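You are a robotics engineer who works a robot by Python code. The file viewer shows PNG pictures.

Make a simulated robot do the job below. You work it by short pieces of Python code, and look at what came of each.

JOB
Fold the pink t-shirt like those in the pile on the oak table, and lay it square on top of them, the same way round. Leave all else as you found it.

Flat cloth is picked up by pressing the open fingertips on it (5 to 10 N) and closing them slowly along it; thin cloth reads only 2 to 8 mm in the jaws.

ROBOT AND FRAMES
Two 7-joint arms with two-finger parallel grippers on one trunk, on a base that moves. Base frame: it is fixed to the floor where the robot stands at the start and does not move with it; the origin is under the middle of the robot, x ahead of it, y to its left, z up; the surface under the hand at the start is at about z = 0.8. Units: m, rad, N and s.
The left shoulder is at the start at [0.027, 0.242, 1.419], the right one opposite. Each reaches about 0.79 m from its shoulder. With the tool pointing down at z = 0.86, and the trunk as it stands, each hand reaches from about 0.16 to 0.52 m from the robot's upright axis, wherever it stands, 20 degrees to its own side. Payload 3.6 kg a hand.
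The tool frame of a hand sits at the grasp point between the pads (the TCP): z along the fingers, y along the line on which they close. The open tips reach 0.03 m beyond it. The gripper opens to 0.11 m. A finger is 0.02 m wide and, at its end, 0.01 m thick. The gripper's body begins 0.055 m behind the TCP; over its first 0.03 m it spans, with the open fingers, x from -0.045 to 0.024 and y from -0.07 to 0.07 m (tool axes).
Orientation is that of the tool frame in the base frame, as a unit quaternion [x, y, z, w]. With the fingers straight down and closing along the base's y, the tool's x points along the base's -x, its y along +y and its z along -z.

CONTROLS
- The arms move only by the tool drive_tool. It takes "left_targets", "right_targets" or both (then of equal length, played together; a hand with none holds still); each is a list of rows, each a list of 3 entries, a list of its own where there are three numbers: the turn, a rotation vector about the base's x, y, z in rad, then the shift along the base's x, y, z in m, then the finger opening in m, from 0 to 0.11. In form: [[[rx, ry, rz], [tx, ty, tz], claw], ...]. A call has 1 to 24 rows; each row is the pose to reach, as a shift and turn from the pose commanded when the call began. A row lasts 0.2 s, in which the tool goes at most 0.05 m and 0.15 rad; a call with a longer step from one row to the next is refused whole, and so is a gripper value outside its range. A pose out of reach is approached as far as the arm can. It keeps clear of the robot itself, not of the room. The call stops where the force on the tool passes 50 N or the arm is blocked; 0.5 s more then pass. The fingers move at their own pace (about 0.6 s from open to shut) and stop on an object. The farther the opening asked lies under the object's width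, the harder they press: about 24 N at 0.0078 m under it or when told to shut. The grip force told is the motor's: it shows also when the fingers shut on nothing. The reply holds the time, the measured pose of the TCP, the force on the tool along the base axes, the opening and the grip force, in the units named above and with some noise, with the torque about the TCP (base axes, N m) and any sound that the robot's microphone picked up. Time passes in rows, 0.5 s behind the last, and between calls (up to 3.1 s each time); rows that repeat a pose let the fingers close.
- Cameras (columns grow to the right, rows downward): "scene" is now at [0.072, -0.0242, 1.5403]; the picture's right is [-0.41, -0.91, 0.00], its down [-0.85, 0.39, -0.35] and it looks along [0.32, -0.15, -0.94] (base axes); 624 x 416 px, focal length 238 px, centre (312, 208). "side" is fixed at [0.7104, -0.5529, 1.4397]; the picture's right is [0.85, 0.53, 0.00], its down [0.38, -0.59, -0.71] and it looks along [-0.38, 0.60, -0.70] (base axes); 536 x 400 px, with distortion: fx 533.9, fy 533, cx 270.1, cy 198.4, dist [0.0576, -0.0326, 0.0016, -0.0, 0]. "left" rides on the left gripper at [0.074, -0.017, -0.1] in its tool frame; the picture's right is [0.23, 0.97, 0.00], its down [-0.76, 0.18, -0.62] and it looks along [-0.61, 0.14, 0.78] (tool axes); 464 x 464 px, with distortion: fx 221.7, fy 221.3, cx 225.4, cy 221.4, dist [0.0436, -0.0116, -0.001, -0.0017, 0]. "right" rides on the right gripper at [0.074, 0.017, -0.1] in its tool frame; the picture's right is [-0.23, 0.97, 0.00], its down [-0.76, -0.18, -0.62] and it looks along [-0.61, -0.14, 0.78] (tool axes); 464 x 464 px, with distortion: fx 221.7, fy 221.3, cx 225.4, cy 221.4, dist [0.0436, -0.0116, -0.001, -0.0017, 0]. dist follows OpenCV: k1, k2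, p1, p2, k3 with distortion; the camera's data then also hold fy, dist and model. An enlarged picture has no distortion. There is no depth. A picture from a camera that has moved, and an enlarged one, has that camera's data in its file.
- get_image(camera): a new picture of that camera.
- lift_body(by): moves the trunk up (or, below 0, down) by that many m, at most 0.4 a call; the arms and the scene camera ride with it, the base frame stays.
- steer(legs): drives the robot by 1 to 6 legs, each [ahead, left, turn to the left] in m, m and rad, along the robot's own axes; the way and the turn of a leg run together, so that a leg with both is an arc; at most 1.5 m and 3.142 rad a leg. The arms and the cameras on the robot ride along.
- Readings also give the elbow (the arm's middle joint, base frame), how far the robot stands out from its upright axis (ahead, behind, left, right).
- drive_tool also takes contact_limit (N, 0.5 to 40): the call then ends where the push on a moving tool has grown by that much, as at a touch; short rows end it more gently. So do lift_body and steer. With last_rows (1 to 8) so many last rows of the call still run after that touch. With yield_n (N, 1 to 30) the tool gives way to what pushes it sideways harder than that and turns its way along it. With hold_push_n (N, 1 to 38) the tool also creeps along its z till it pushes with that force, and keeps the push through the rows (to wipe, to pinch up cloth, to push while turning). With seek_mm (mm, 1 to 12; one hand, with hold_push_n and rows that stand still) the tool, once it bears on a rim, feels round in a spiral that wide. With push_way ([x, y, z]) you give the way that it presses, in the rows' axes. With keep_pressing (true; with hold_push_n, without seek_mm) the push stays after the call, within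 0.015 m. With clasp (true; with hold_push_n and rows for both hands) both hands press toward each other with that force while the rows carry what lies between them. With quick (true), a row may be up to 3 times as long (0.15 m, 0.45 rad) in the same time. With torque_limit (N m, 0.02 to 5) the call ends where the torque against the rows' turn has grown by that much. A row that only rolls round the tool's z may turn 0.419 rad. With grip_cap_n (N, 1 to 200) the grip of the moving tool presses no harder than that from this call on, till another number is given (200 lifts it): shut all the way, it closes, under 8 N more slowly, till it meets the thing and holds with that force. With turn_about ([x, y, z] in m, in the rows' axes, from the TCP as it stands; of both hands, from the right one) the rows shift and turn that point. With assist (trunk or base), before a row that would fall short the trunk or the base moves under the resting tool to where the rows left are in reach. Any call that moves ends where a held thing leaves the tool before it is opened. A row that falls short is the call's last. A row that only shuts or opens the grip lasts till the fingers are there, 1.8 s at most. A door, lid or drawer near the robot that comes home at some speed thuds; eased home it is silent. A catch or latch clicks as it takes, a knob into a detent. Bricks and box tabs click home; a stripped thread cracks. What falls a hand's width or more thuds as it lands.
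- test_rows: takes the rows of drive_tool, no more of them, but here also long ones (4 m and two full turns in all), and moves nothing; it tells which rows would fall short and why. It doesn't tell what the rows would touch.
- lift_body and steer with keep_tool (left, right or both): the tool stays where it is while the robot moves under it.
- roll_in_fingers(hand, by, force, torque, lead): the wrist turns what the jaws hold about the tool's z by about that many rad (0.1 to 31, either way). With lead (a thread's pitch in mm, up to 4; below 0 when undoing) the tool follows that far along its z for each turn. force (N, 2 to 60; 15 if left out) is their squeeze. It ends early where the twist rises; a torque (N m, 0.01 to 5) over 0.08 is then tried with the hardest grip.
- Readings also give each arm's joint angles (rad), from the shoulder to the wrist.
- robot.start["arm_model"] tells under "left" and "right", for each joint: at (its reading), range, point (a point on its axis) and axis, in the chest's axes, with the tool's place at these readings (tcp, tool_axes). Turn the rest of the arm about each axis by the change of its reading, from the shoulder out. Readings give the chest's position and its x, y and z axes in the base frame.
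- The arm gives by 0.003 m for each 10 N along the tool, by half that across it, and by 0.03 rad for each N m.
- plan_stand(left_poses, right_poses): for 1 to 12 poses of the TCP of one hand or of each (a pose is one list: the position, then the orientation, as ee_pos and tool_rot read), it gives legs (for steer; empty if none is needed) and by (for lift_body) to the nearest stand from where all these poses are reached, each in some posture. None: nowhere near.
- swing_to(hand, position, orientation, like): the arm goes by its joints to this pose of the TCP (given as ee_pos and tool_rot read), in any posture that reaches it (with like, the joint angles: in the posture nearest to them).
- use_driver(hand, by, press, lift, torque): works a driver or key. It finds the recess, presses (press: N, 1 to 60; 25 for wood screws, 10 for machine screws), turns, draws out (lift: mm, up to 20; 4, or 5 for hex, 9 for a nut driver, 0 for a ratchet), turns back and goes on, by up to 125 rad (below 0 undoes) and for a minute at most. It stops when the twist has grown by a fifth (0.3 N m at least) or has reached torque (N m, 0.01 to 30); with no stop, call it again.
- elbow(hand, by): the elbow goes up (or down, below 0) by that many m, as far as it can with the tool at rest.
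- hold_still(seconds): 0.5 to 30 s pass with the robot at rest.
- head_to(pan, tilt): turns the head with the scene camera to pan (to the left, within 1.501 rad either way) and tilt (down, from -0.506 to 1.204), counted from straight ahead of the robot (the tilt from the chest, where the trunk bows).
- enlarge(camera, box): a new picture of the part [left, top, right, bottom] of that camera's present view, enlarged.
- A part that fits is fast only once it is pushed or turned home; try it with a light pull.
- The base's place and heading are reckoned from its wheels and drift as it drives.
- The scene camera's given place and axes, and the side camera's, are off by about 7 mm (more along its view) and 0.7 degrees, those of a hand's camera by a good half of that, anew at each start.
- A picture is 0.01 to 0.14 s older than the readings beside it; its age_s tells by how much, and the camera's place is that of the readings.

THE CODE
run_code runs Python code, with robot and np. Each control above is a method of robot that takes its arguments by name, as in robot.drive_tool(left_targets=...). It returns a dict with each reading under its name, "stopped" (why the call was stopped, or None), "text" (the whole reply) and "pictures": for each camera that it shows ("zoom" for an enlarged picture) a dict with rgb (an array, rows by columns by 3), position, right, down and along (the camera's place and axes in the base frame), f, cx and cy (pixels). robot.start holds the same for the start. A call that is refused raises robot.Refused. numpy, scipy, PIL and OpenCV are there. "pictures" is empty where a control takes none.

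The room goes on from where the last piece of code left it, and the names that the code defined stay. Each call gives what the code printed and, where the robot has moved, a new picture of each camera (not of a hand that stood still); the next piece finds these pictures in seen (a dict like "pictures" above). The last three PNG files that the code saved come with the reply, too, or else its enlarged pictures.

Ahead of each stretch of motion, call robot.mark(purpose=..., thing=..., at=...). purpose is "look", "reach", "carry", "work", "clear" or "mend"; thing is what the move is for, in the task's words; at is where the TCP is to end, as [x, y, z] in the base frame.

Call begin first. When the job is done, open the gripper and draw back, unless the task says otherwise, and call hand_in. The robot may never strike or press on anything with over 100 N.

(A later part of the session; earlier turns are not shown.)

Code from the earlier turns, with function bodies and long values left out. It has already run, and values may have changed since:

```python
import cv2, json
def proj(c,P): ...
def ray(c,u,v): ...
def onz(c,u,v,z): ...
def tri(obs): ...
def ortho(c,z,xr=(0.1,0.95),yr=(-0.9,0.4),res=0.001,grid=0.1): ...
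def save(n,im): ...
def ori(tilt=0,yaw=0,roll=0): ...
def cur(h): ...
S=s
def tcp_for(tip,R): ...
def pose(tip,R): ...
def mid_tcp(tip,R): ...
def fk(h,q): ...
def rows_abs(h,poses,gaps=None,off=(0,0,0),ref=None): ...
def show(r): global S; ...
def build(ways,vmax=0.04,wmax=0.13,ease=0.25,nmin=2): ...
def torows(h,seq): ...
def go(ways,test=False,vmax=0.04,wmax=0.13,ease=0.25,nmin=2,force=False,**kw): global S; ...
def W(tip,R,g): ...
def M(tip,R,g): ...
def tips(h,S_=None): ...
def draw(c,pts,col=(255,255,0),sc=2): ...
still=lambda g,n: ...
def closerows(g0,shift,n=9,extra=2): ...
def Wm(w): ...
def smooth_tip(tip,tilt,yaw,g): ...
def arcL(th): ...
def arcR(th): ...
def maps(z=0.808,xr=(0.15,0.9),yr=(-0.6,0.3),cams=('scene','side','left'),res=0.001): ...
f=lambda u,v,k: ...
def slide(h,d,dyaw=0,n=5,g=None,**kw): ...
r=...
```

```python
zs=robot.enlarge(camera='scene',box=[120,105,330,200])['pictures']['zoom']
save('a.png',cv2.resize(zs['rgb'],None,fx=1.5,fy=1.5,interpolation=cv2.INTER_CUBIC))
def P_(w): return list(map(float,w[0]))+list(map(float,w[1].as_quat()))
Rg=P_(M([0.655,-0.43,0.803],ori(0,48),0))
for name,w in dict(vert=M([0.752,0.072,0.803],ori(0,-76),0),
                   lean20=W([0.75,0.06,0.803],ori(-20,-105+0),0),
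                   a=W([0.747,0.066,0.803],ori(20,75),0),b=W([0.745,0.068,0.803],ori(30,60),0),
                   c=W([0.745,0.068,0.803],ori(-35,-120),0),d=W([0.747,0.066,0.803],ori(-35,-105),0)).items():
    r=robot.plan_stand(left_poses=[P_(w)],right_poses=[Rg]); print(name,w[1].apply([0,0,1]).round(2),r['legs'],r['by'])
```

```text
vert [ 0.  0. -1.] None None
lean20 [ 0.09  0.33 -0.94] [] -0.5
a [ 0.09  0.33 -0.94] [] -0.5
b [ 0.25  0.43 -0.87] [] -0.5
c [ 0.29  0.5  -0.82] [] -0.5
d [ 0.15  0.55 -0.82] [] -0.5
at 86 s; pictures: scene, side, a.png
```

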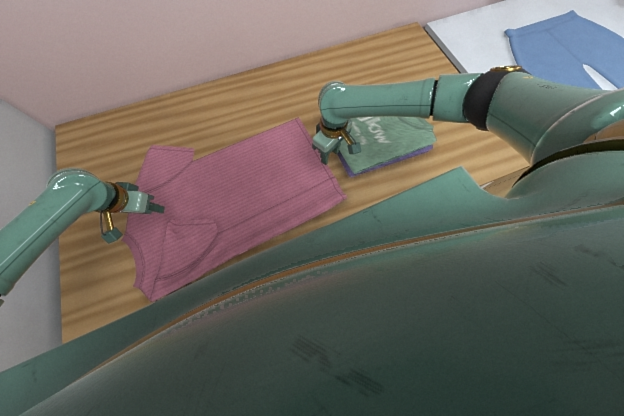

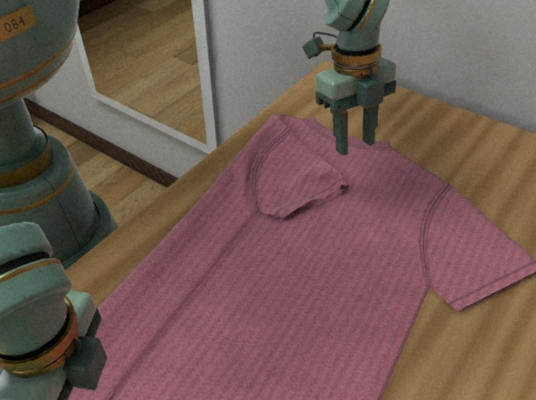

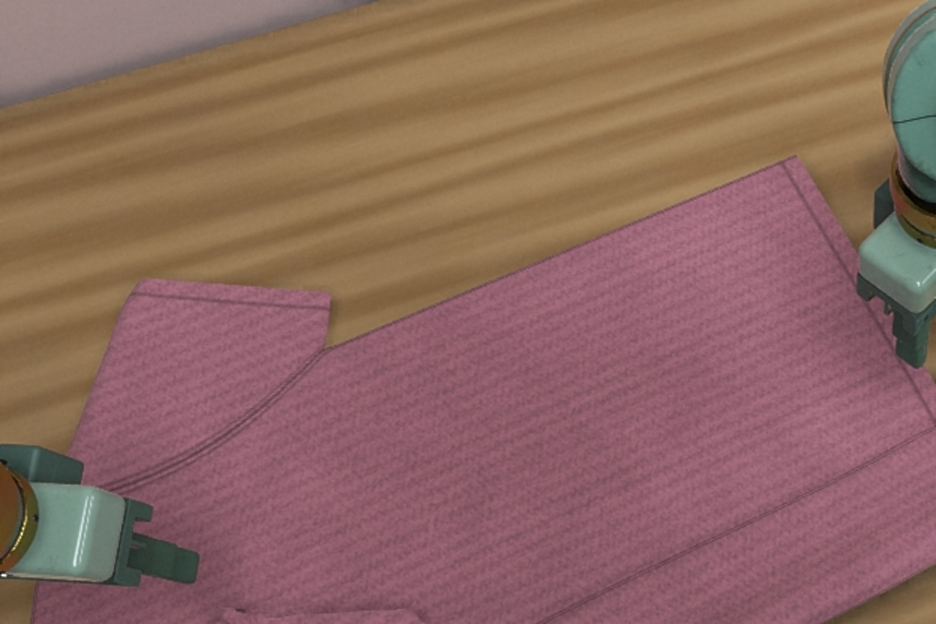

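```python
robot.mark(purpose='reach',thing='pink t-shirt, far sleeve and hem corner',at=[0.74,0.06,0.835])
show(robot.lift_body(by=-0.34,keep_tool='both')); print(S['chest axes'])
for n,uv in dict(up=(143,279),lo=(331,293),hem=(798,155),pit=(325,349)).items(): print(n,onz(zs,*f(*uv,1.5),0.803).round(4))
for name,w in dict(b=W([0.745,0.068,0.803],ori(30,60),0.035),c=W([0.745,0.068,0.803],ori(-35,-120),0.035),e=W([0.745,0.068,0.803],ori(-45,-120),0.035)).items():
    print(name); go({'left':[w]},test=True)
go({'right':[M([0.655,-0.43,0.803],ori(0,48),0.035)]},test=True)
```

```text
stopped: None  t 91.6
left [0.4648 0.0829 0.9297] F [-0.1, 0.0, 0.2] gap 0.0403 grip 0.0 q [1.539, 1.18, -1.04, 2.176, 2.236, -2.077, 1.168] elb [0.254, 0.3101, 1.039]
right [ 0.4202 -0.4503  0.9307] F [-0.2, -0.4, 0.2] gap 0.0403 grip 0.0 q [1.792, 1.044, -1.311, 2.264, 2.454, -2.182, 1.566] elb [0.2981, -0.707, 1.0649]
trunk travel left (down, up): [-0.183, 0.58] | robot x, y, heading: [-0.0007, -0.2153, -0.0] | stands out: [0.5, 0.27, 0.59, 0.56] | chest position: [0.096, -0.2111, 1.0722]
[[0.9632, 0.0029, -0.2688], [-0.003, 1.0, 0.0], [0.2688, 0.0008, 0.9632]]
up [0.7815 0.0805 0.803 ]
lo [ 0.7055 -0.0553  0.803 ]
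hem [ 0.678 -0.454  0.803]
pit [ 0.6561 -0.0378  0.803 ]
b
13 rows: every row is in reach
c
14 rows: every row is in reach
e
15 rows: every row is in reach
7 rows: every row is in reach
at 92 s; pictures: scene, side
```

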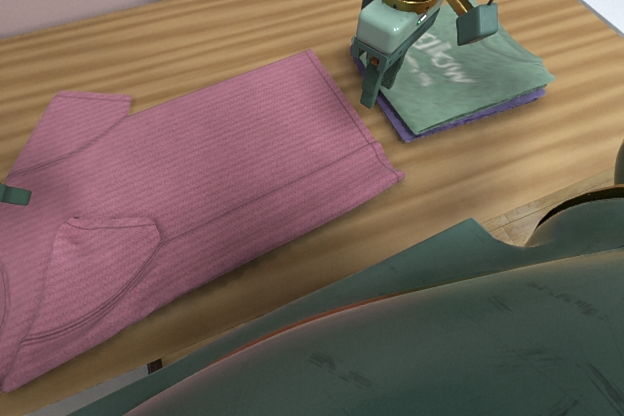

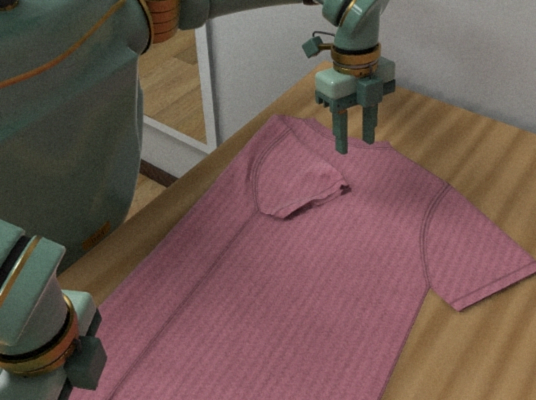

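```python
def farL(th,opt):
    k=th/180; t=np.radians(th); r=0.198-0.008*k
    tip=[0.535+r*np.cos(t),0.066+0.0732*r*np.cos(t),0.805+0.01*k+0.78*r*np.sin(t)]
    return W(tip,ori(30,61+66*k) if opt=='b' else ori(-30,-119+66*k),0)
def farR(th):
    k=th/180; t=np.radians(th); r=0.071-0.006*k
    return M([0.571+r*np.cos(t),-0.427+0.0732*r*np.cos(t),0.805+0.008*k+0.8*r*np.sin(t)],ori(0,48+90*k),0)
for opt in 'bc':
    L_=[P_(farL(t,opt)) for t in range(0,181,20)]; R_=[P_(farR(t)) for t in range(0,181,20)]
    print(opt,robot.test_rows(left_targets=rows_abs('left',L_),right_targets=rows_abs('right',R_))['text'])
```

```text
b left hand would fall short: row 6, 7, 8, 9, 10 (row 6: joint 3, 7 at its end (1 is at the shoulder); short by 0.024 m and 0.052 rad; another posture of the arm reaches the last pose; with assist the robot looks for a place from which the rows are in reach)
c every row is in reach
at 92 s; pictures: scene, side
```

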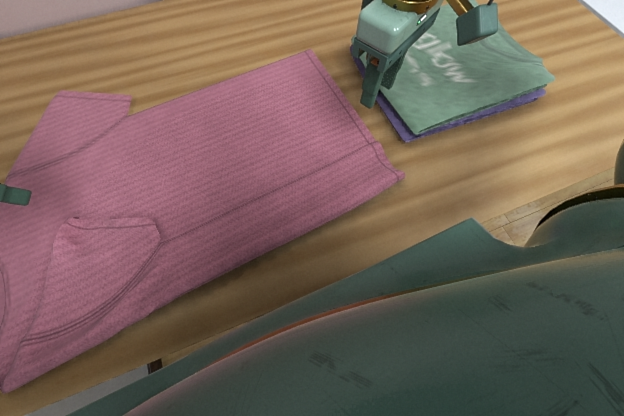

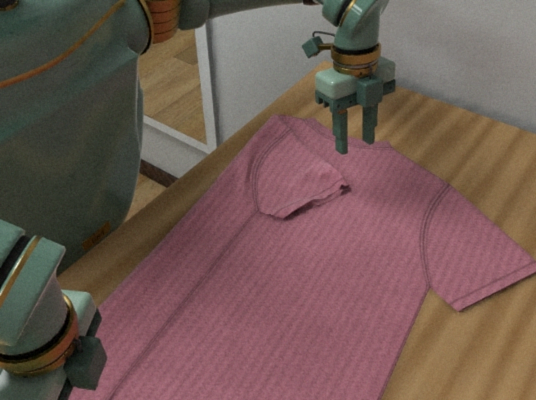

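```python
RL=ori(-28,-119); RR=ori(0,48)
robot.mark(purpose='reach',thing='pink t-shirt, far sleeve and hem corner',at=list(tcp_for([0.748,0.072,0.803],RL)))
r=go({'left':[W([0.66,0.078,0.875],ori(-18,-95),0.036),W([0.748,0.072,0.826],RL,0.034)],
      'right':[M([0.59,-0.435,0.875],ori(0,42),0.036),M([0.653,-0.431,0.826],RR,0.034)]},vmax=0.04,wmax=0.135)
def landing(h,dz,box=(100,60,350,310)):
    z=robot.enlarge(camera=h,box=list(box))['pictures']['zoom']; t=tips(h)
    return z,draw(z,t+[x-[0,0,dz] for x in t])
if r:
    zl,il=landing('left',0.023); zr,ir=landing('right',0.022); save('a.png',np.hstack([il,ir]))
```

```text
14 rows: every row is in reach
stopped: None  t 94.9
left [0.7453 0.0676 0.8562] F [0.0, 0.3, -0.2] gap 0.0344 grip 0.0 q [1.658, 0.195, -1.15, 0.618, 1.278, -1.904, -1.121] elb [0.423, 0.066, 1.018]
right [ 0.6536 -0.4307  0.8542] F [0.0, -0.1, 0.2] gap 0.0344 grip 0.0 q [1.564, 0.445, -1.079, 1.129, 1.979, -2.243, 0.543] elb [0.402, -0.563, 0.9961]
left joints allow a turn about the tool's z of: [1.92, -4.189] | right joints allow a turn about the tool's z of: [2.618, -3.665] | trunk travel left (down, up): [-0.183, 0.58] | robot x, y, heading: [-0.0007, -0.2153, -0.0] | stands out: [0.79, 0.27, 0.35, 0.43] | chest position: [0.0976, -0.2108, 1.0695]
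at 95 s; pictures: scene, right, left, side, a.png
```

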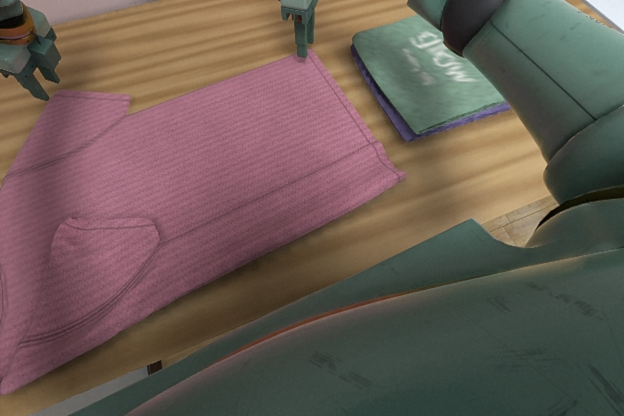

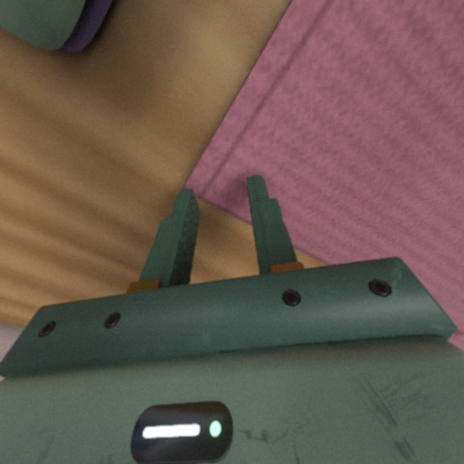

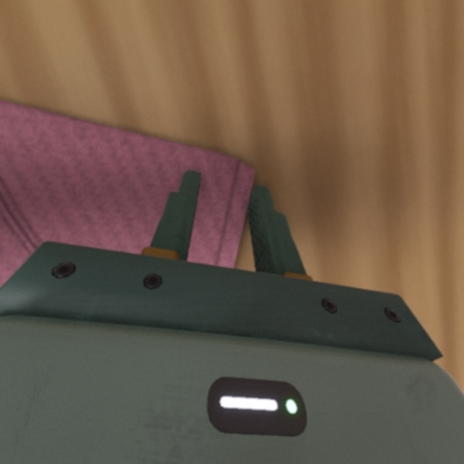

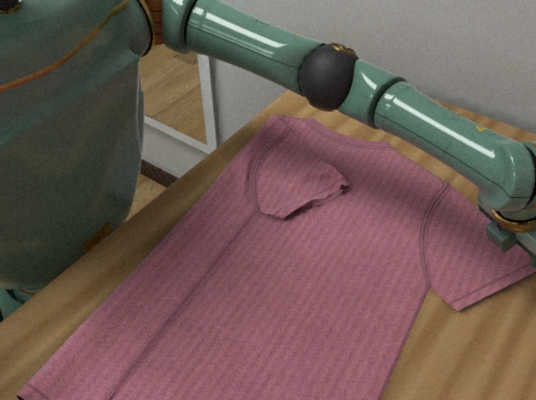

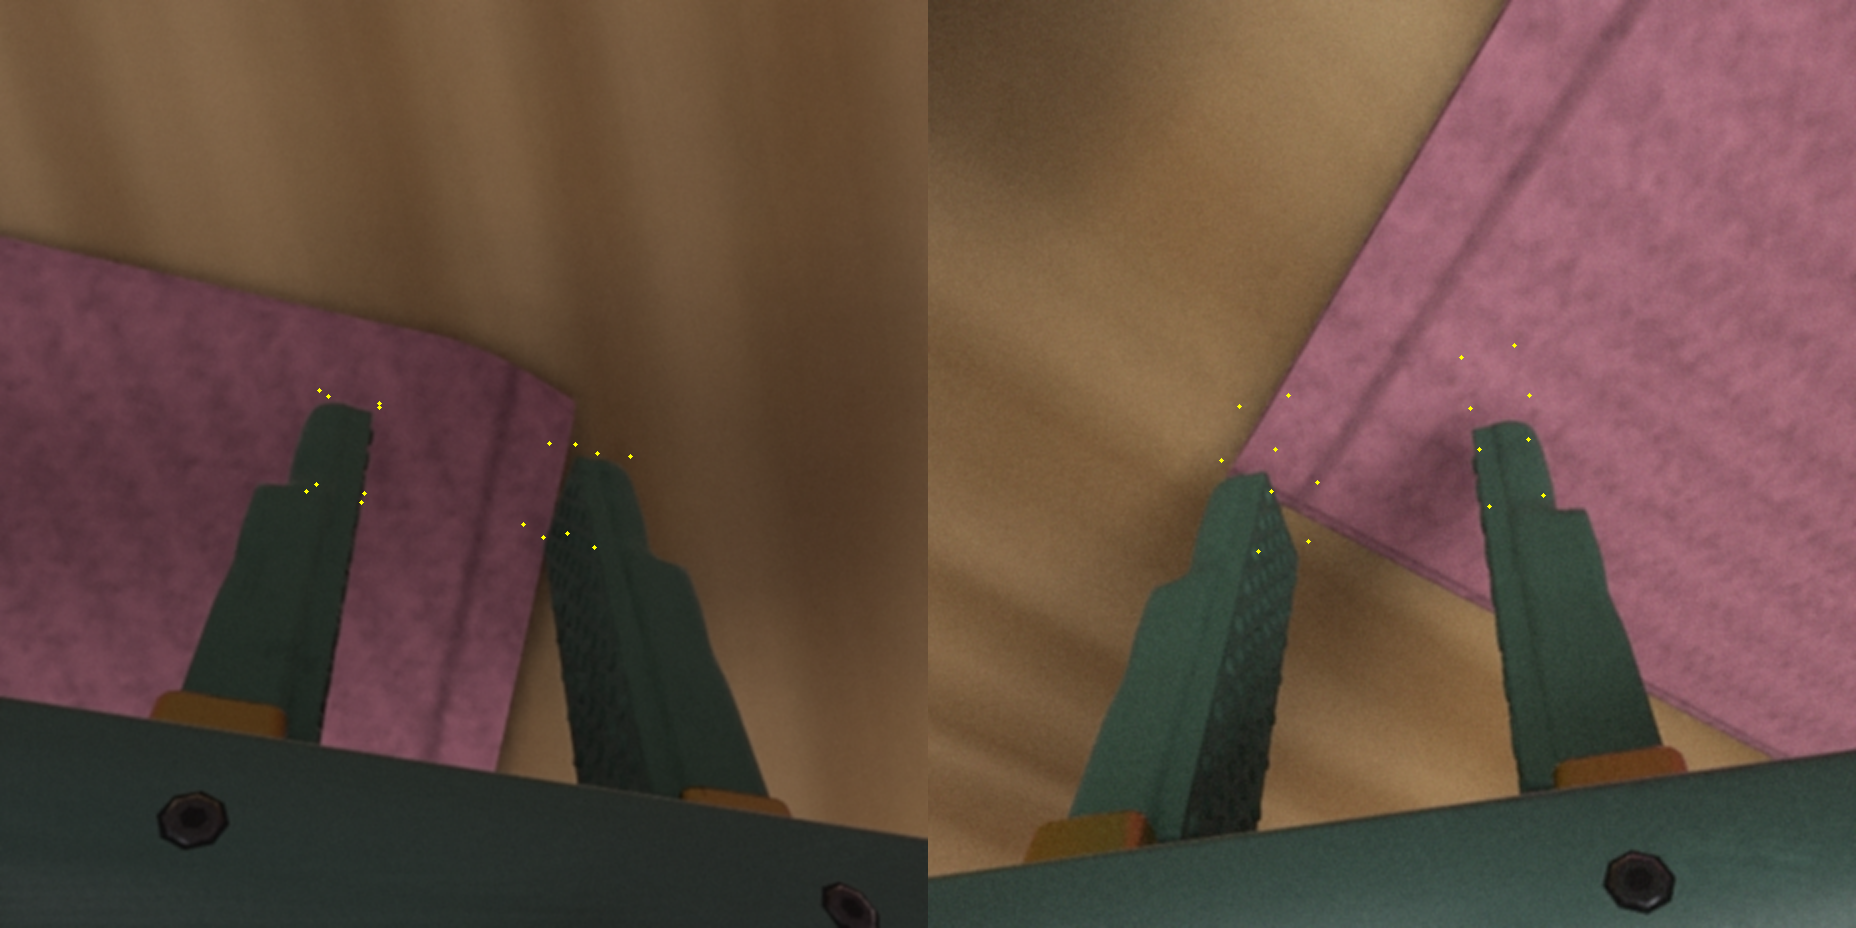

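```python
r=go({'left':[W([0.7445,0.074,0.806],RL,0.034)],'right':[M([0.6485,-0.427,0.808],RR,0.034)]},vmax=0.012)
nL=np.array([0.875,-0.485,0]); nR=np.array([0.743,-0.669,0])
g=0.0344
show(robot.drive_tool(left_targets=still(g,4),right_targets=still(g,4),hold_push_n=6,push_way=[0,0,-1]))
for h in('left','right'): print(h,min(t[2] for t in tips(h)))
if min(S['left_force'][2],S['right_force'][2])>3.5:
    show(robot.drive_tool(left_targets=closerows(g,-0.9*nL,n=6,extra=1),right_targets=closerows(g,-0.9*nR,n=6,extra=1),hold_push_n=6,push_way=[0,0,-1]))
    GAP={'left':0,'right':0}
save('a.png',np.hstack([robot.enlarge(camera=h,box=[140,110,310,280])['pictures']['zoom']['rgb'] for h in('left','right')]))
save('b.png',robot.enlarge(camera='scene',box=[260,15,360,85])['pictures']['zoom']['rgb'])
save('c.png',robot.enlarge(camera='scene',box=[20,60,130,135])['pictures']['zoom']['rgb'])
```

```text
2 rows: every row is in reach
stopped: None  t 95.8
left [0.7429 0.0697 0.8368] F [0.0, 0.3, -0.4] gap 0.0344 grip 0.0 q [1.62, 0.22, -1.152, 0.656, 1.26, -1.869, -1.105] elb [0.4201, 0.0741, 1.006]
right [ 0.6485 -0.4272  0.8381] F [0.0, -0.5, 0.1] gap 0.0344 grip 0.1 q [1.522, 0.461, -1.075, 1.176, 1.932, -2.194, 0.538] elb [0.398, -0.567, 0.9851]
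left joints allow a turn about the tool's z of: [1.92, -4.189] | right joints allow a turn about the tool's z of: [2.618, -3.665] | trunk travel left (down, up): [-0.183, 0.58] | robot x, y, heading: [-0.0007, -0.2153, -0.0] | stands out: [0.79, 0.27, 0.36, 0.44] | chest position: [0.0977, -0.211, 1.0695]
stopped: None  t 97.2
left [0.7422 0.0686 0.832 ] F [0.9, 0.1, 6.3] gap 0.0344 grip 0.0 q [1.611, 0.215, -1.155, 0.646, 1.248, -1.85, -1.11] elb [0.4201, 0.0719, 1.004]
right [ 0.6477 -0.4268  0.8345] F [-1.6, 0.3, 5.0] gap 0.0337 grip 0.0 q [1.513, 0.457, -1.073, 1.175, 1.918, -2.183, 0.532] elb [0.397, -0.567, 0.9831]
left joints allow a turn about the tool's z of: [1.92, -4.189] | right joints allow a turn about the tool's z of: [2.618, -3.665] | trunk travel left (down, up): [-0.183, 0.58] | robot x, y, heading: [-0.0007, -0.2153, -0.0] | stands out: [0.79, 0.27, 0.36, 0.43] | chest position: [0.0965, -0.2109, 1.0697]
left 0.8005913077905951
right 0.8042581040354103
stopped: None  t 103.6
left [0.7313 0.0745 0.8319] F [1.1, -0.2, 6.1] gap 0.0067 grip 2.7 q [1.576, 0.288, -1.141, 0.799, 1.278, -1.929, -1.023] elb [0.4139, 0.0949, 0.994]
right [ 0.6386 -0.4191  0.8344] F [0.0, -0.9, 5.8] gap 0.0015 grip 23.8 q [1.51, 0.471, -1.089, 1.229, 1.946, -2.192, 0.583] elb [0.3948, -0.5699, 0.981]
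left joints allow a turn about the tool's z of: [1.92, -4.189] | right joints allow a turn about the tool's z of: [2.618, -3.665] | trunk travel left (down, up): [-0.183, 0.58] | robot x, y, heading: [-0.0007, -0.2153, -0.0] | stands out: [0.78, 0.27, 0.38, 0.44] | chest position: [0.0967, -0.211, 1.0697]
at 104 s; pictures: scene, right, left, side, a.png, b.png, c.png
```

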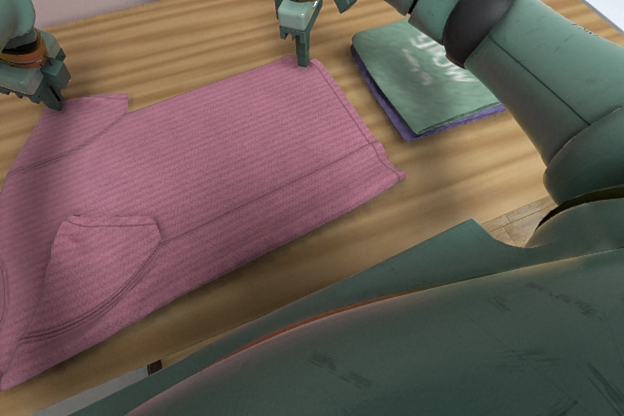

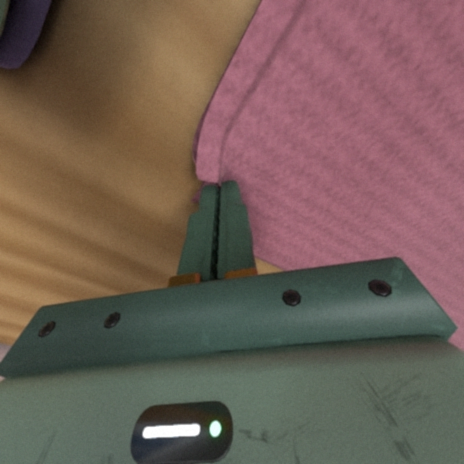

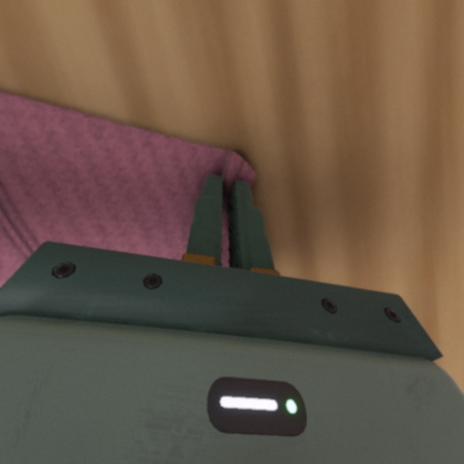

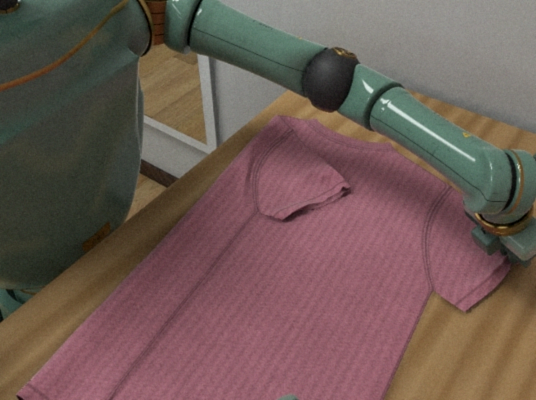

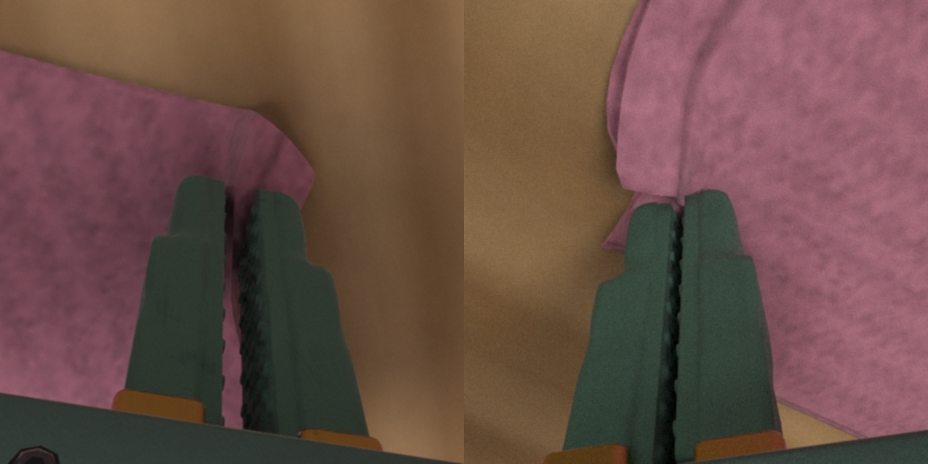

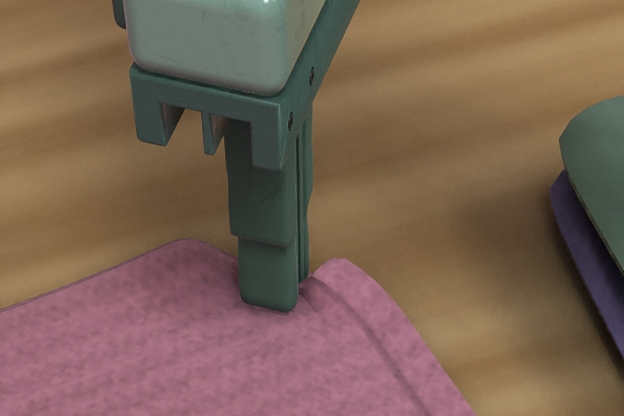

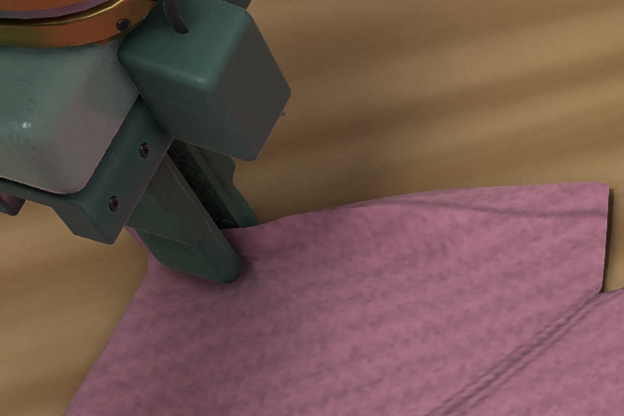

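```python
def farL(th):
    k=th/180; t=np.radians(th); r=0.197-0.008*k
    tip=[0.535+r*np.cos(t),0.064+0.0732*r*np.cos(t),0.804+0.011*k+0.78*r*np.sin(t)]
    return W(tip,ori(-28,-119+66*k),0)
def farR(th):
    k=th/180; t=np.radians(th); r=0.068-0.004*k
    return M([0.571+r*np.cos(t),-0.424+0.0732*r*np.cos(t),0.806+0.008*k+0.85*r*np.sin(t)],ori(0,48+90*k),0)
robot.mark(purpose='work',thing='pink t-shirt: fold the far side in',at=list(farL(180)[0]))
r=go({'left':[farL(3),farL(12),farL(22)],'right':[farR(4),farR(16),farR(30)]},vmax=0.01,wmax=0.06)
save('a.png',np.hstack([robot.enlarge(camera=h,box=[120,90,330,300])['pictures']['zoom']['rgb'] for h in('left','right')]))
save('b.png',robot.enlarge(camera='scene',box=[250,5,370,90])['pictures']['zoom']['rgb'])
```

```text
7 rows: every row is in reach
stopped: None  t 105.4
left [0.7146 0.0733 0.8911] F [0.1, 0.1, -0.1] gap 0.0037 grip 24.1 q [1.641, 0.297, -1.068, 0.873, 1.447, -2.258, -0.756] elb [0.418, 0.0989, 1.016]
right [ 0.6288 -0.4188  0.8629] F [-0.4, 0.1, 0.1] gap 0.0015 grip 23.8 q [1.546, 0.503, -1.084, 1.309, 2.049, -2.286, 0.436] elb [0.394, -0.579, 0.9928]
left joints allow a turn about the tool's z of: [2.094, -3.84] | right joints allow a turn about the tool's z of: [2.793, -3.665] | trunk travel left (down, up): [-0.183, 0.58] | robot x, y, heading: [-0.0007, -0.2153, -0.0] | stands out: [0.77, 0.27, 0.38, 0.45] | chest position: [0.0975, -0.2107, 1.0696]
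at 106 s; pictures: scene, right, left, side, a.png, b.png
```

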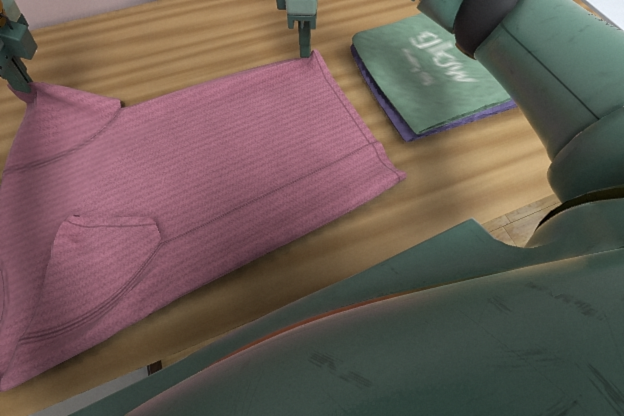

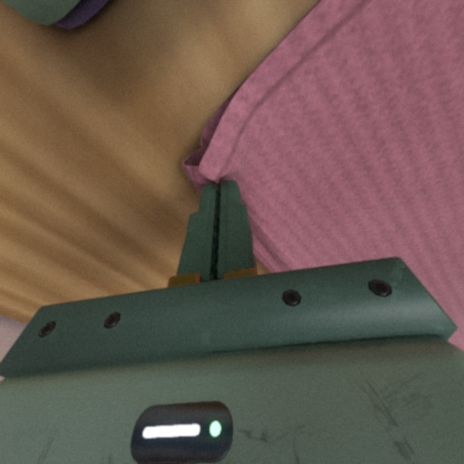

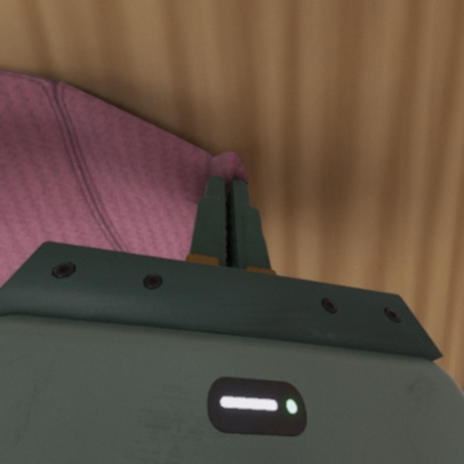

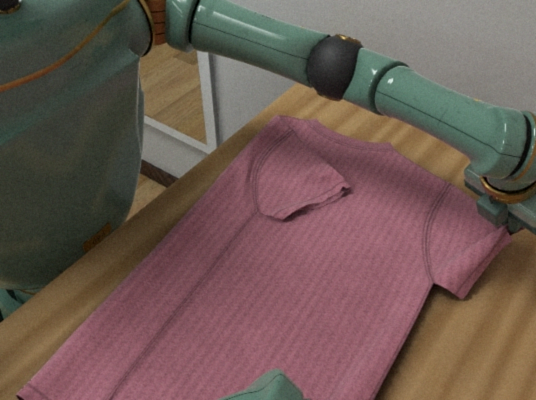

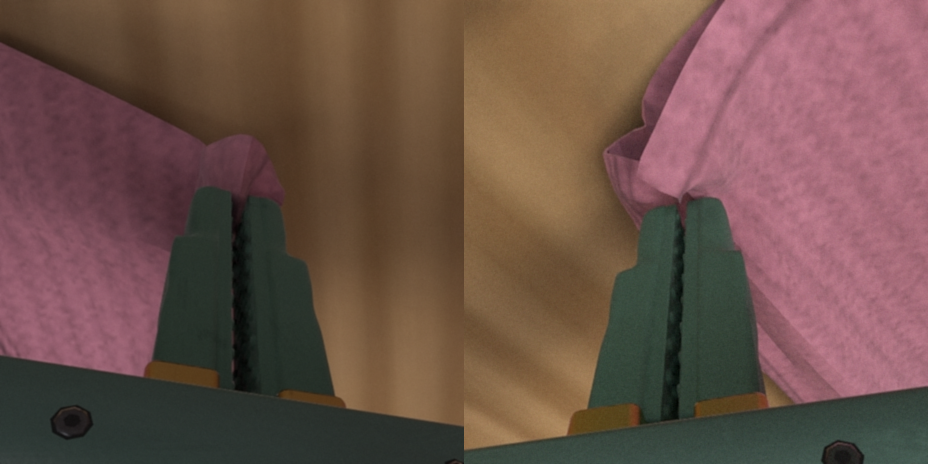

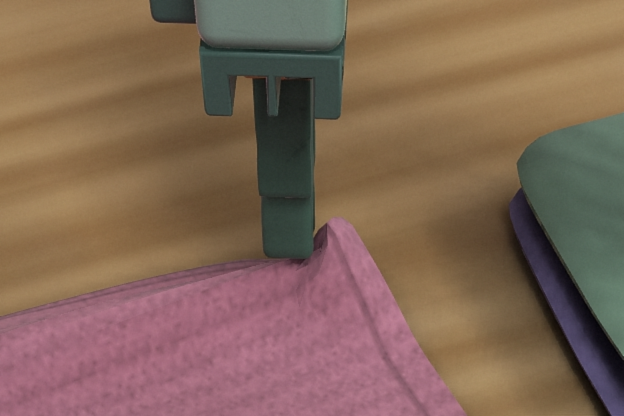

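```python
def fl(x,z,k,g=0): return W([x,0.064+0.0732*(x-0.535),z],ori(-28,-119+66*k),g)
def fr(x,z,k,g=0): return M([x,-0.424+0.0732*(x-0.571),z],ori(0,48+90*k),g)
r=go({'left':[fl(0.665,0.922,0.25),fl(0.605,0.948,0.38),fl(0.545,0.942,0.52),fl(0.48,0.915,0.68),fl(0.425,0.88,0.82),fl(0.385,0.85,0.93)],
      'right':[fr(0.614,0.85,0.28),fr(0.595,0.86,0.40),fr(0.574,0.862,0.53),fr(0.555,0.857,0.67),fr(0.538,0.847,0.80),fr(0.525,0.835,0.92)]},vmax=0.022,wmax=0.1)
m=maps(cams=('scene','side'))
save('c.png',np.hstack([robot.enlarge(camera=h,box=[100,70,350,320])['pictures']['zoom']['rgb'] for h in('left','right')]))
```

```text
20 rows: every row is in reach
stopped: stopped in row 1 (right hand): the held thing left the tool; the commanded pose is now the measured one  t 107.4
left [0.7117 0.0731 0.8966] F [0.0, 0.5, 0.0] gap 0.0037 grip 24.2 q [1.642, 0.304, -1.061, 0.895, 1.471, -2.295, -0.721] elb [0.417, 0.1011, 1.017]
right [ 0.6288 -0.4186  0.8642] F [-0.2, -0.3, 0.2] gap 0.0 grip 18.6 q [1.548, 0.501, -1.084, 1.307, 2.053, -2.293, 0.424] elb [0.395, -0.5789, 0.9941]
left joints allow a turn about the tool's z of: [2.269, -4.538] | right joints allow a turn about the tool's z of: [2.793, -3.665] | trunk travel left (down, up): [-0.183, 0.58] | robot x, y, heading: [-0.0007, -0.2153, -0.0] | stands out: [0.76, 0.27, 0.39, 0.45] | chest position: [0.0974, -0.2107, 1.0696] | stopped in row 1 (right hand): the held thing left the tool; the commanded pose is now the measured one
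at 108 s; pictures: scene, left, side, a.png, b.png, c.png
```

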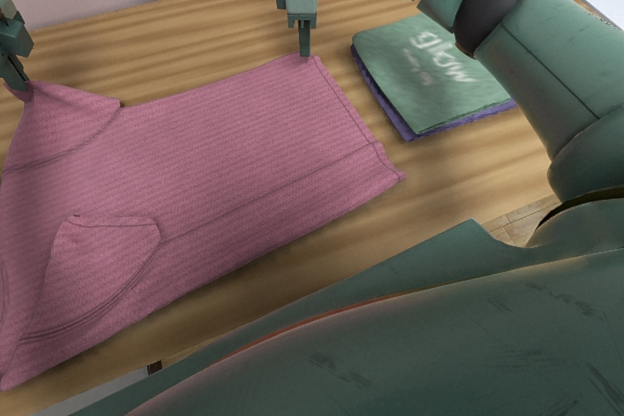

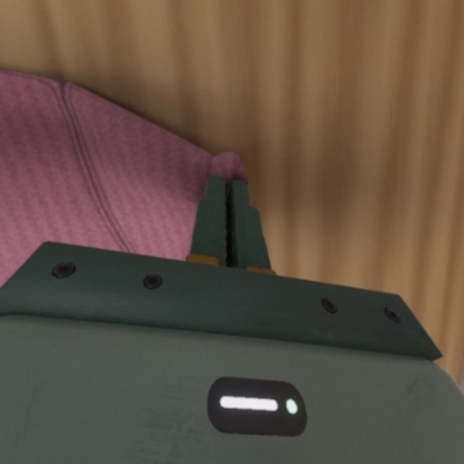

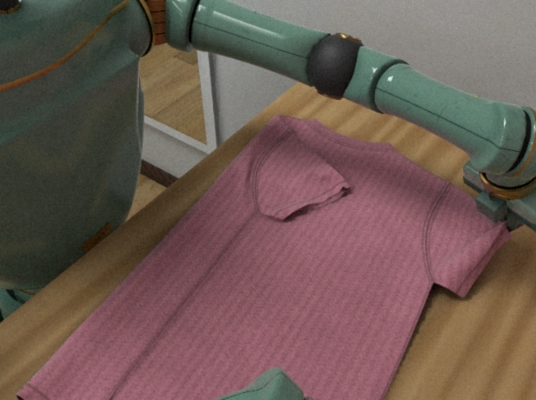

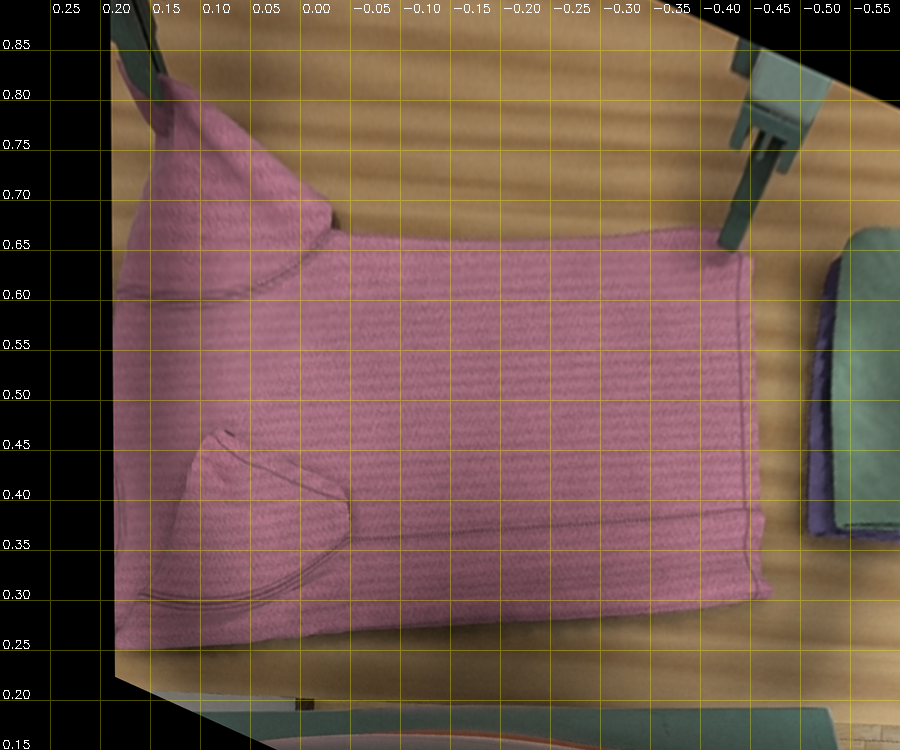

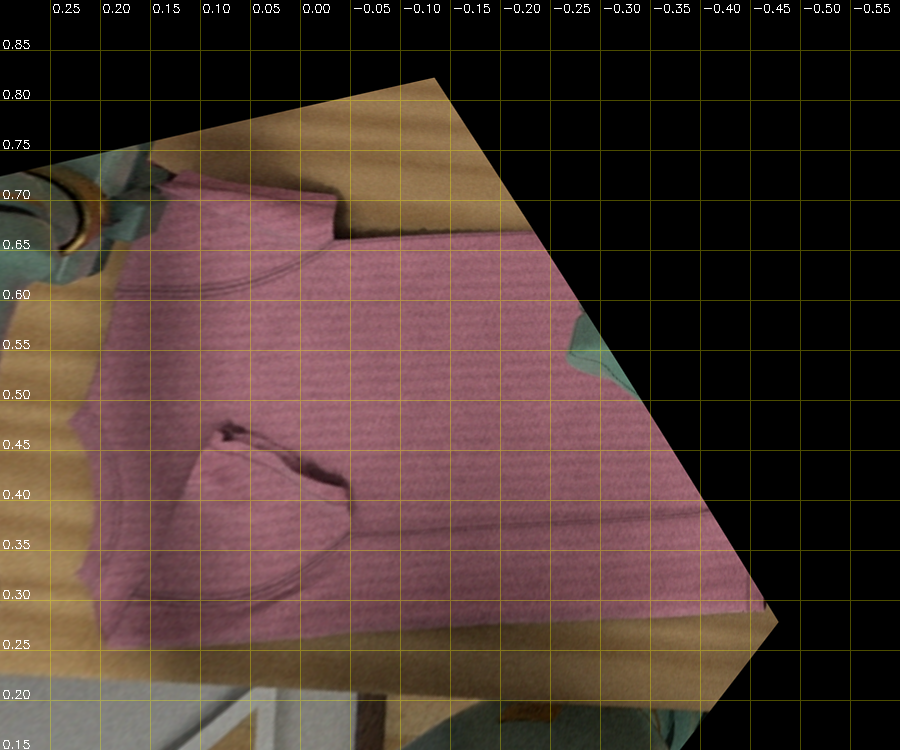

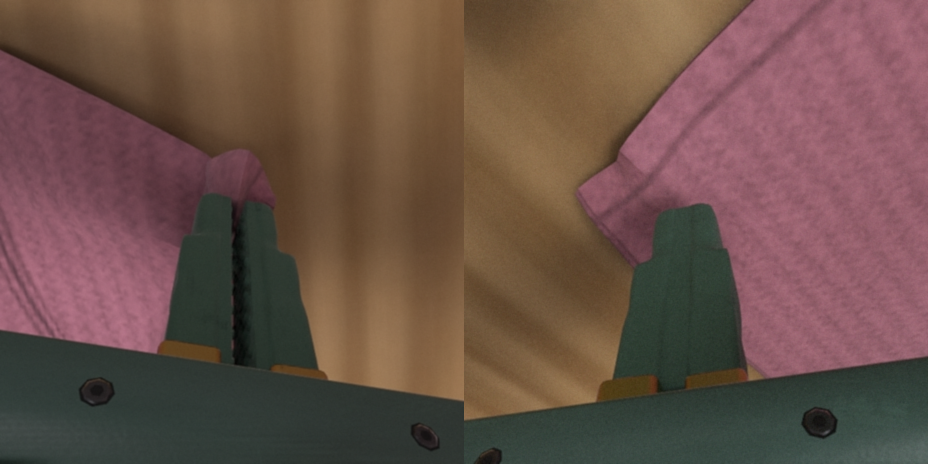

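```python
zr=robot.enlarge(camera='right',box=[120,90,330,300])['pictures']['zoom']
zs=robot.enlarge(camera='scene',box=[250,15,350,85])['pictures']['zoom']
save('a.png',cv2.resize(zs['rgb'],None,fx=1.5,fy=1.5,interpolation=cv2.INTER_CUBIC))
save('b.png',ortho(zr,0.805,xr=(0.58,0.72),yr=(-0.5,-0.36),res=0.0002,grid=0.02))
```

```text
at 108 s; pictures: a.png, b.png
```

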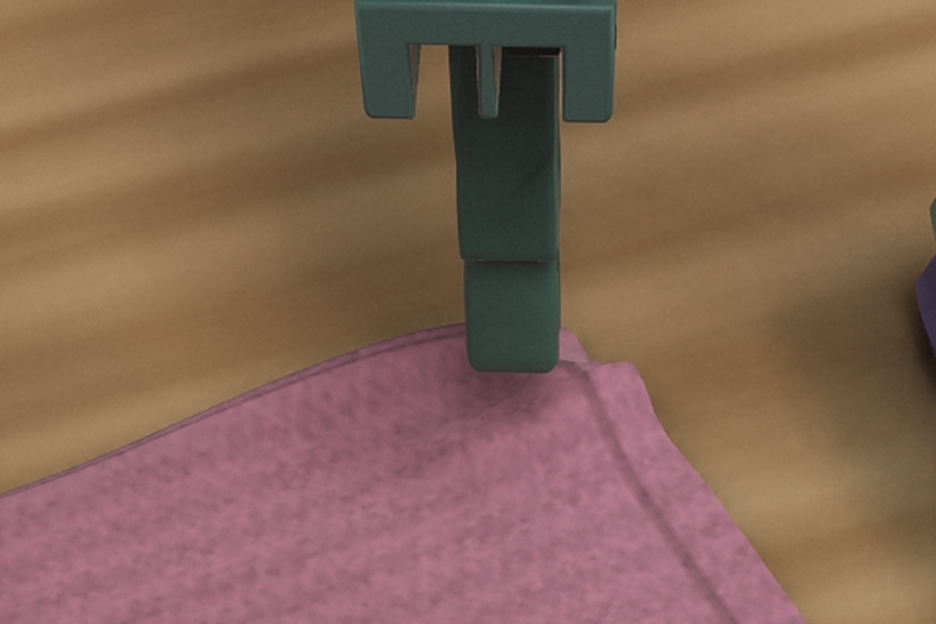

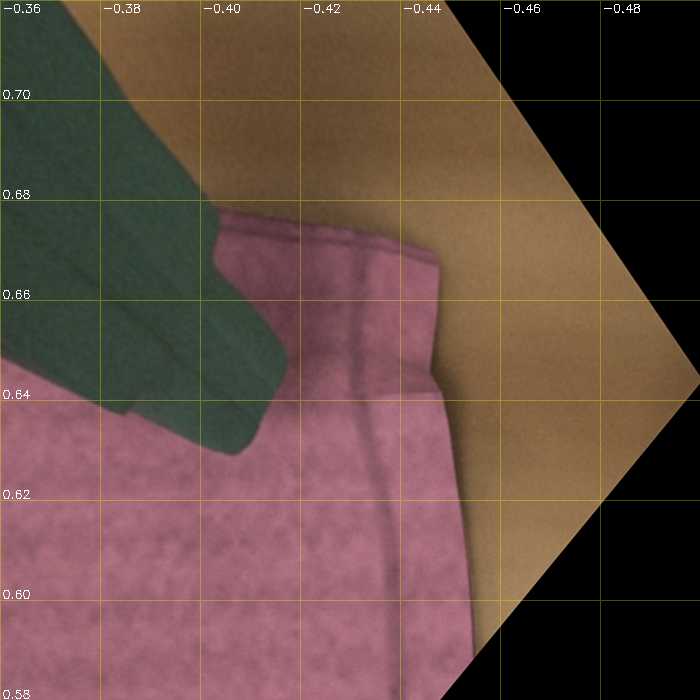

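```python
robot.mark(purpose='mend',thing='pink t-shirt: far hem corner',at=[0.642,-0.431,0.834])
GAP['right']=0.0
r=go({'right':[M([0.638,-0.427,0.832],ori(0,80),0.04),M([0.642,-0.431,0.82],ori(0,90),0.046),M([0.642,-0.431,0.808],ori(0,90),0.046)]},vmax=0.012,wmax=0.13)
g=0.046
show(robot.drive_tool(right_targets=still(g,3),hold_push_n=7,push_way=[0,0,-1]))
save('a.png',robot.enlarge(camera='right',box=[120,90,330,300])['pictures']['zoom']['rgb'])
if S['right_force'][2]>3.5:
    show(robot.drive_tool(right_targets=closerows(g,[-0.9,0,0],n=8,extra=1),hold_push_n=7,push_way=[0,0,-1])); GAP['right']=0
save('b.png',robot.enlarge(camera='right',box=[120,90,330,300])['pictures']['zoom']['rgb'])
save('c.png',robot.enlarge(camera='scene',box=[250,15,350,85])['pictures']['zoom']['rgb'])
```

```text
5 rows: every row is in reach
stopped: None  t 109.1
left [0.7121 0.073  0.8962] F [-0.1, 0.0, -0.3] gap 0.0037 grip 24.1 q [1.642, 0.302, -1.061, 0.892, 1.471, -2.295, -0.723] elb [0.4168, 0.1, 1.0169]
right [ 0.6419 -0.4309  0.8379] F [-0.3, -0.5, 0.0] gap 0.0462 grip 0.0 q [1.463, 0.457, -0.972, 1.215, 1.93, -2.293, -0.14] elb [0.393, -0.5679, 0.9712]
right joints allow a turn about the tool's z of: [3.316, -2.967] | trunk travel left (down, up): [-0.183, 0.58] | robot x, y, heading: [-0.0007, -0.2153, -0.0] | stands out: [0.76, 0.27, 0.39, 0.44] | chest position: [0.0977, -0.2108, 1.0695]
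stopped: None  t 109.9
left [0.7115 0.0733 0.8967] F [-0.1, -0.1, -0.4] gap 0.0037 grip 24.3 q [1.642, 0.302, -1.061, 0.892, 1.471, -2.293, -0.723] elb [0.4168, 0.1, 1.0169]
right [ 0.6418 -0.4306  0.834 ] F [0.9, -1.3, 7.9] gap 0.0459 grip 0.1 q [1.454, 0.456, -0.969, 1.21, 1.911, -2.281, -0.15] elb [0.3921, -0.567, 0.9691]
right joints allow a turn about the tool's z of: [3.316, -2.967] | trunk travel left (down, up): [-0.183, 0.58] | robot x, y, heading: [-0.0007, -0.2153, -0.0] | stands out: [0.76, 0.27, 0.39, 0.44] | chest position: [0.097, -0.2105, 1.0698]
stopped: None  t 112.6
left [0.7117 0.0731 0.8964] F [0.1, 0.2, -0.6] gap 0.0037 grip 23.4 q [1.642, 0.302, -1.061, 0.892, 1.471, -2.295, -0.723] elb [0.4168, 0.1, 1.0169]
right [ 0.6238 -0.431   0.8342] F [1.1, -0.5, 6.7] gap 0.0041 grip 24.4 q [1.438, 0.511, -0.993, 1.326, 1.965, -2.295, -0.07] elb [0.3839, -0.5831, 0.966]
right joints allow a turn about the tool's z of: [3.316, -3.142] | trunk travel left (down, up): [-0.183, 0.58] | robot x, y, heading: [-0.0007, -0.2153, -0.0] | stands out: [0.76, 0.27, 0.39, 0.45] | chest position: [0.0973, -0.2107, 1.0696]
at 113 s; pictures: scene, right, side, a.png, b.png, c.png
```

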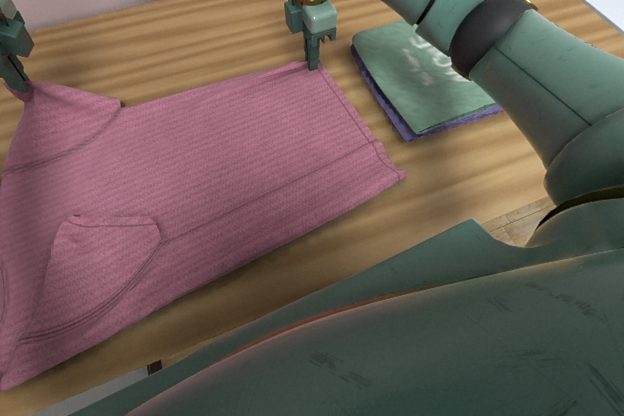

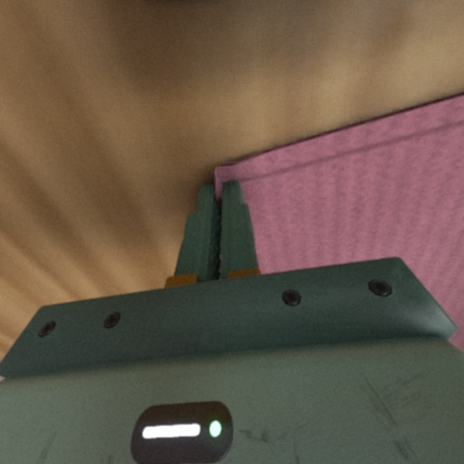

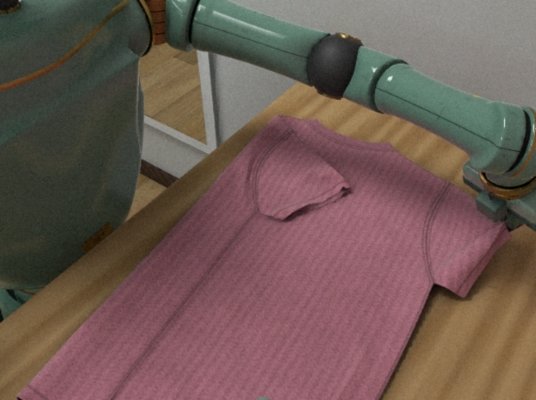

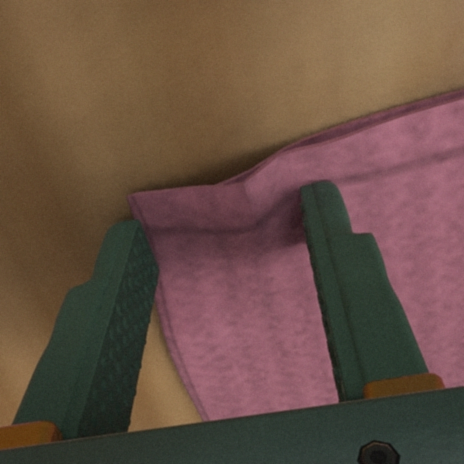

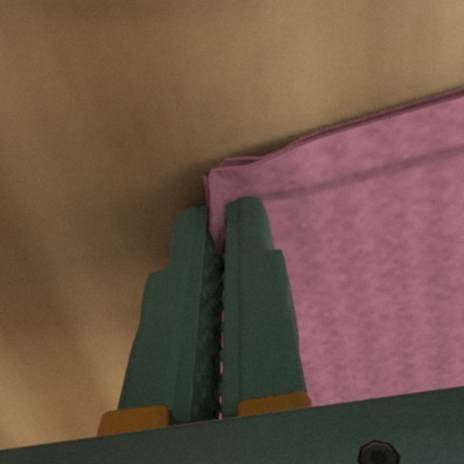

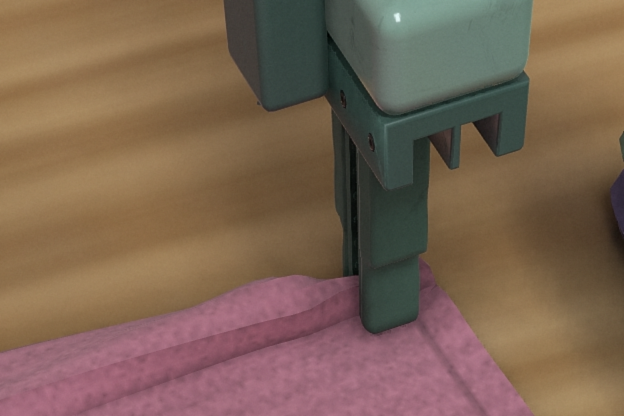

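```python
def fr(x,z,k,g=0): return M([x,-0.434+0.0732*(x-0.571),z],ori(0,90+8*k),g)
robot.mark(purpose='work',thing='pink t-shirt: fold the far side in',at=list(fl(0.345,0.815,1)[0]))
r=go({'left':[fl(0.70,0.885,0.16),fl(0.665,0.922,0.25),fl(0.605,0.948,0.38),fl(0.545,0.942,0.52),fl(0.48,0.915,0.68),fl(0.425,0.88,0.82),fl(0.385,0.85,0.93)],
      'right':[fr(0.621,0.818,0.1),fr(0.612,0.834,0.28),fr(0.595,0.846,0.40),fr(0.575,0.85,0.53),fr(0.559,0.846,0.67),fr(0.547,0.838,0.80),fr(0.538,0.829,0.92)]},vmax=0.022,wmax=0.1)
m=maps(cams=('scene','side'))
save('c.png',np.hstack([robot.enlarge(camera=h,box=[100,70,350,320])['pictures']['zoom']['rgb'] for h in('left','right')]))
```

```text
19 rows: every row is in reach
stopped: None  t 116.8
left [0.3878 0.0489 0.8817] F [0.2, 0.0, -0.1] gap 0.0037 grip 24.2 q [2.258, 0.764, -2.098, 2.203, 2.532, -2.072, 1.016] elb [0.3429, 0.2292, 1.147]
right [ 0.5379 -0.4365  0.8564] F [-0.2, -0.2, 0.2] gap 0.0041 grip 24.1 q [1.436, 0.749, -1.068, 1.792, 2.176, -2.321, 0.098] elb [0.3489, -0.646, 0.9781]
left joints allow a turn about the tool's z of: [4.538, -2.269] | right joints allow a turn about the tool's z of: [3.142, -3.316] | trunk travel left (down, up): [-0.183, 0.58] | robot x, y, heading: [-0.0007, -0.2153, -0.0] | stands out: [0.6, 0.27, 0.51, 0.51] | chest position: [0.0981, -0.2107, 1.0688]
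at 117 s; pictures: scene, right, left, side, a.png, b.png, c.png
```

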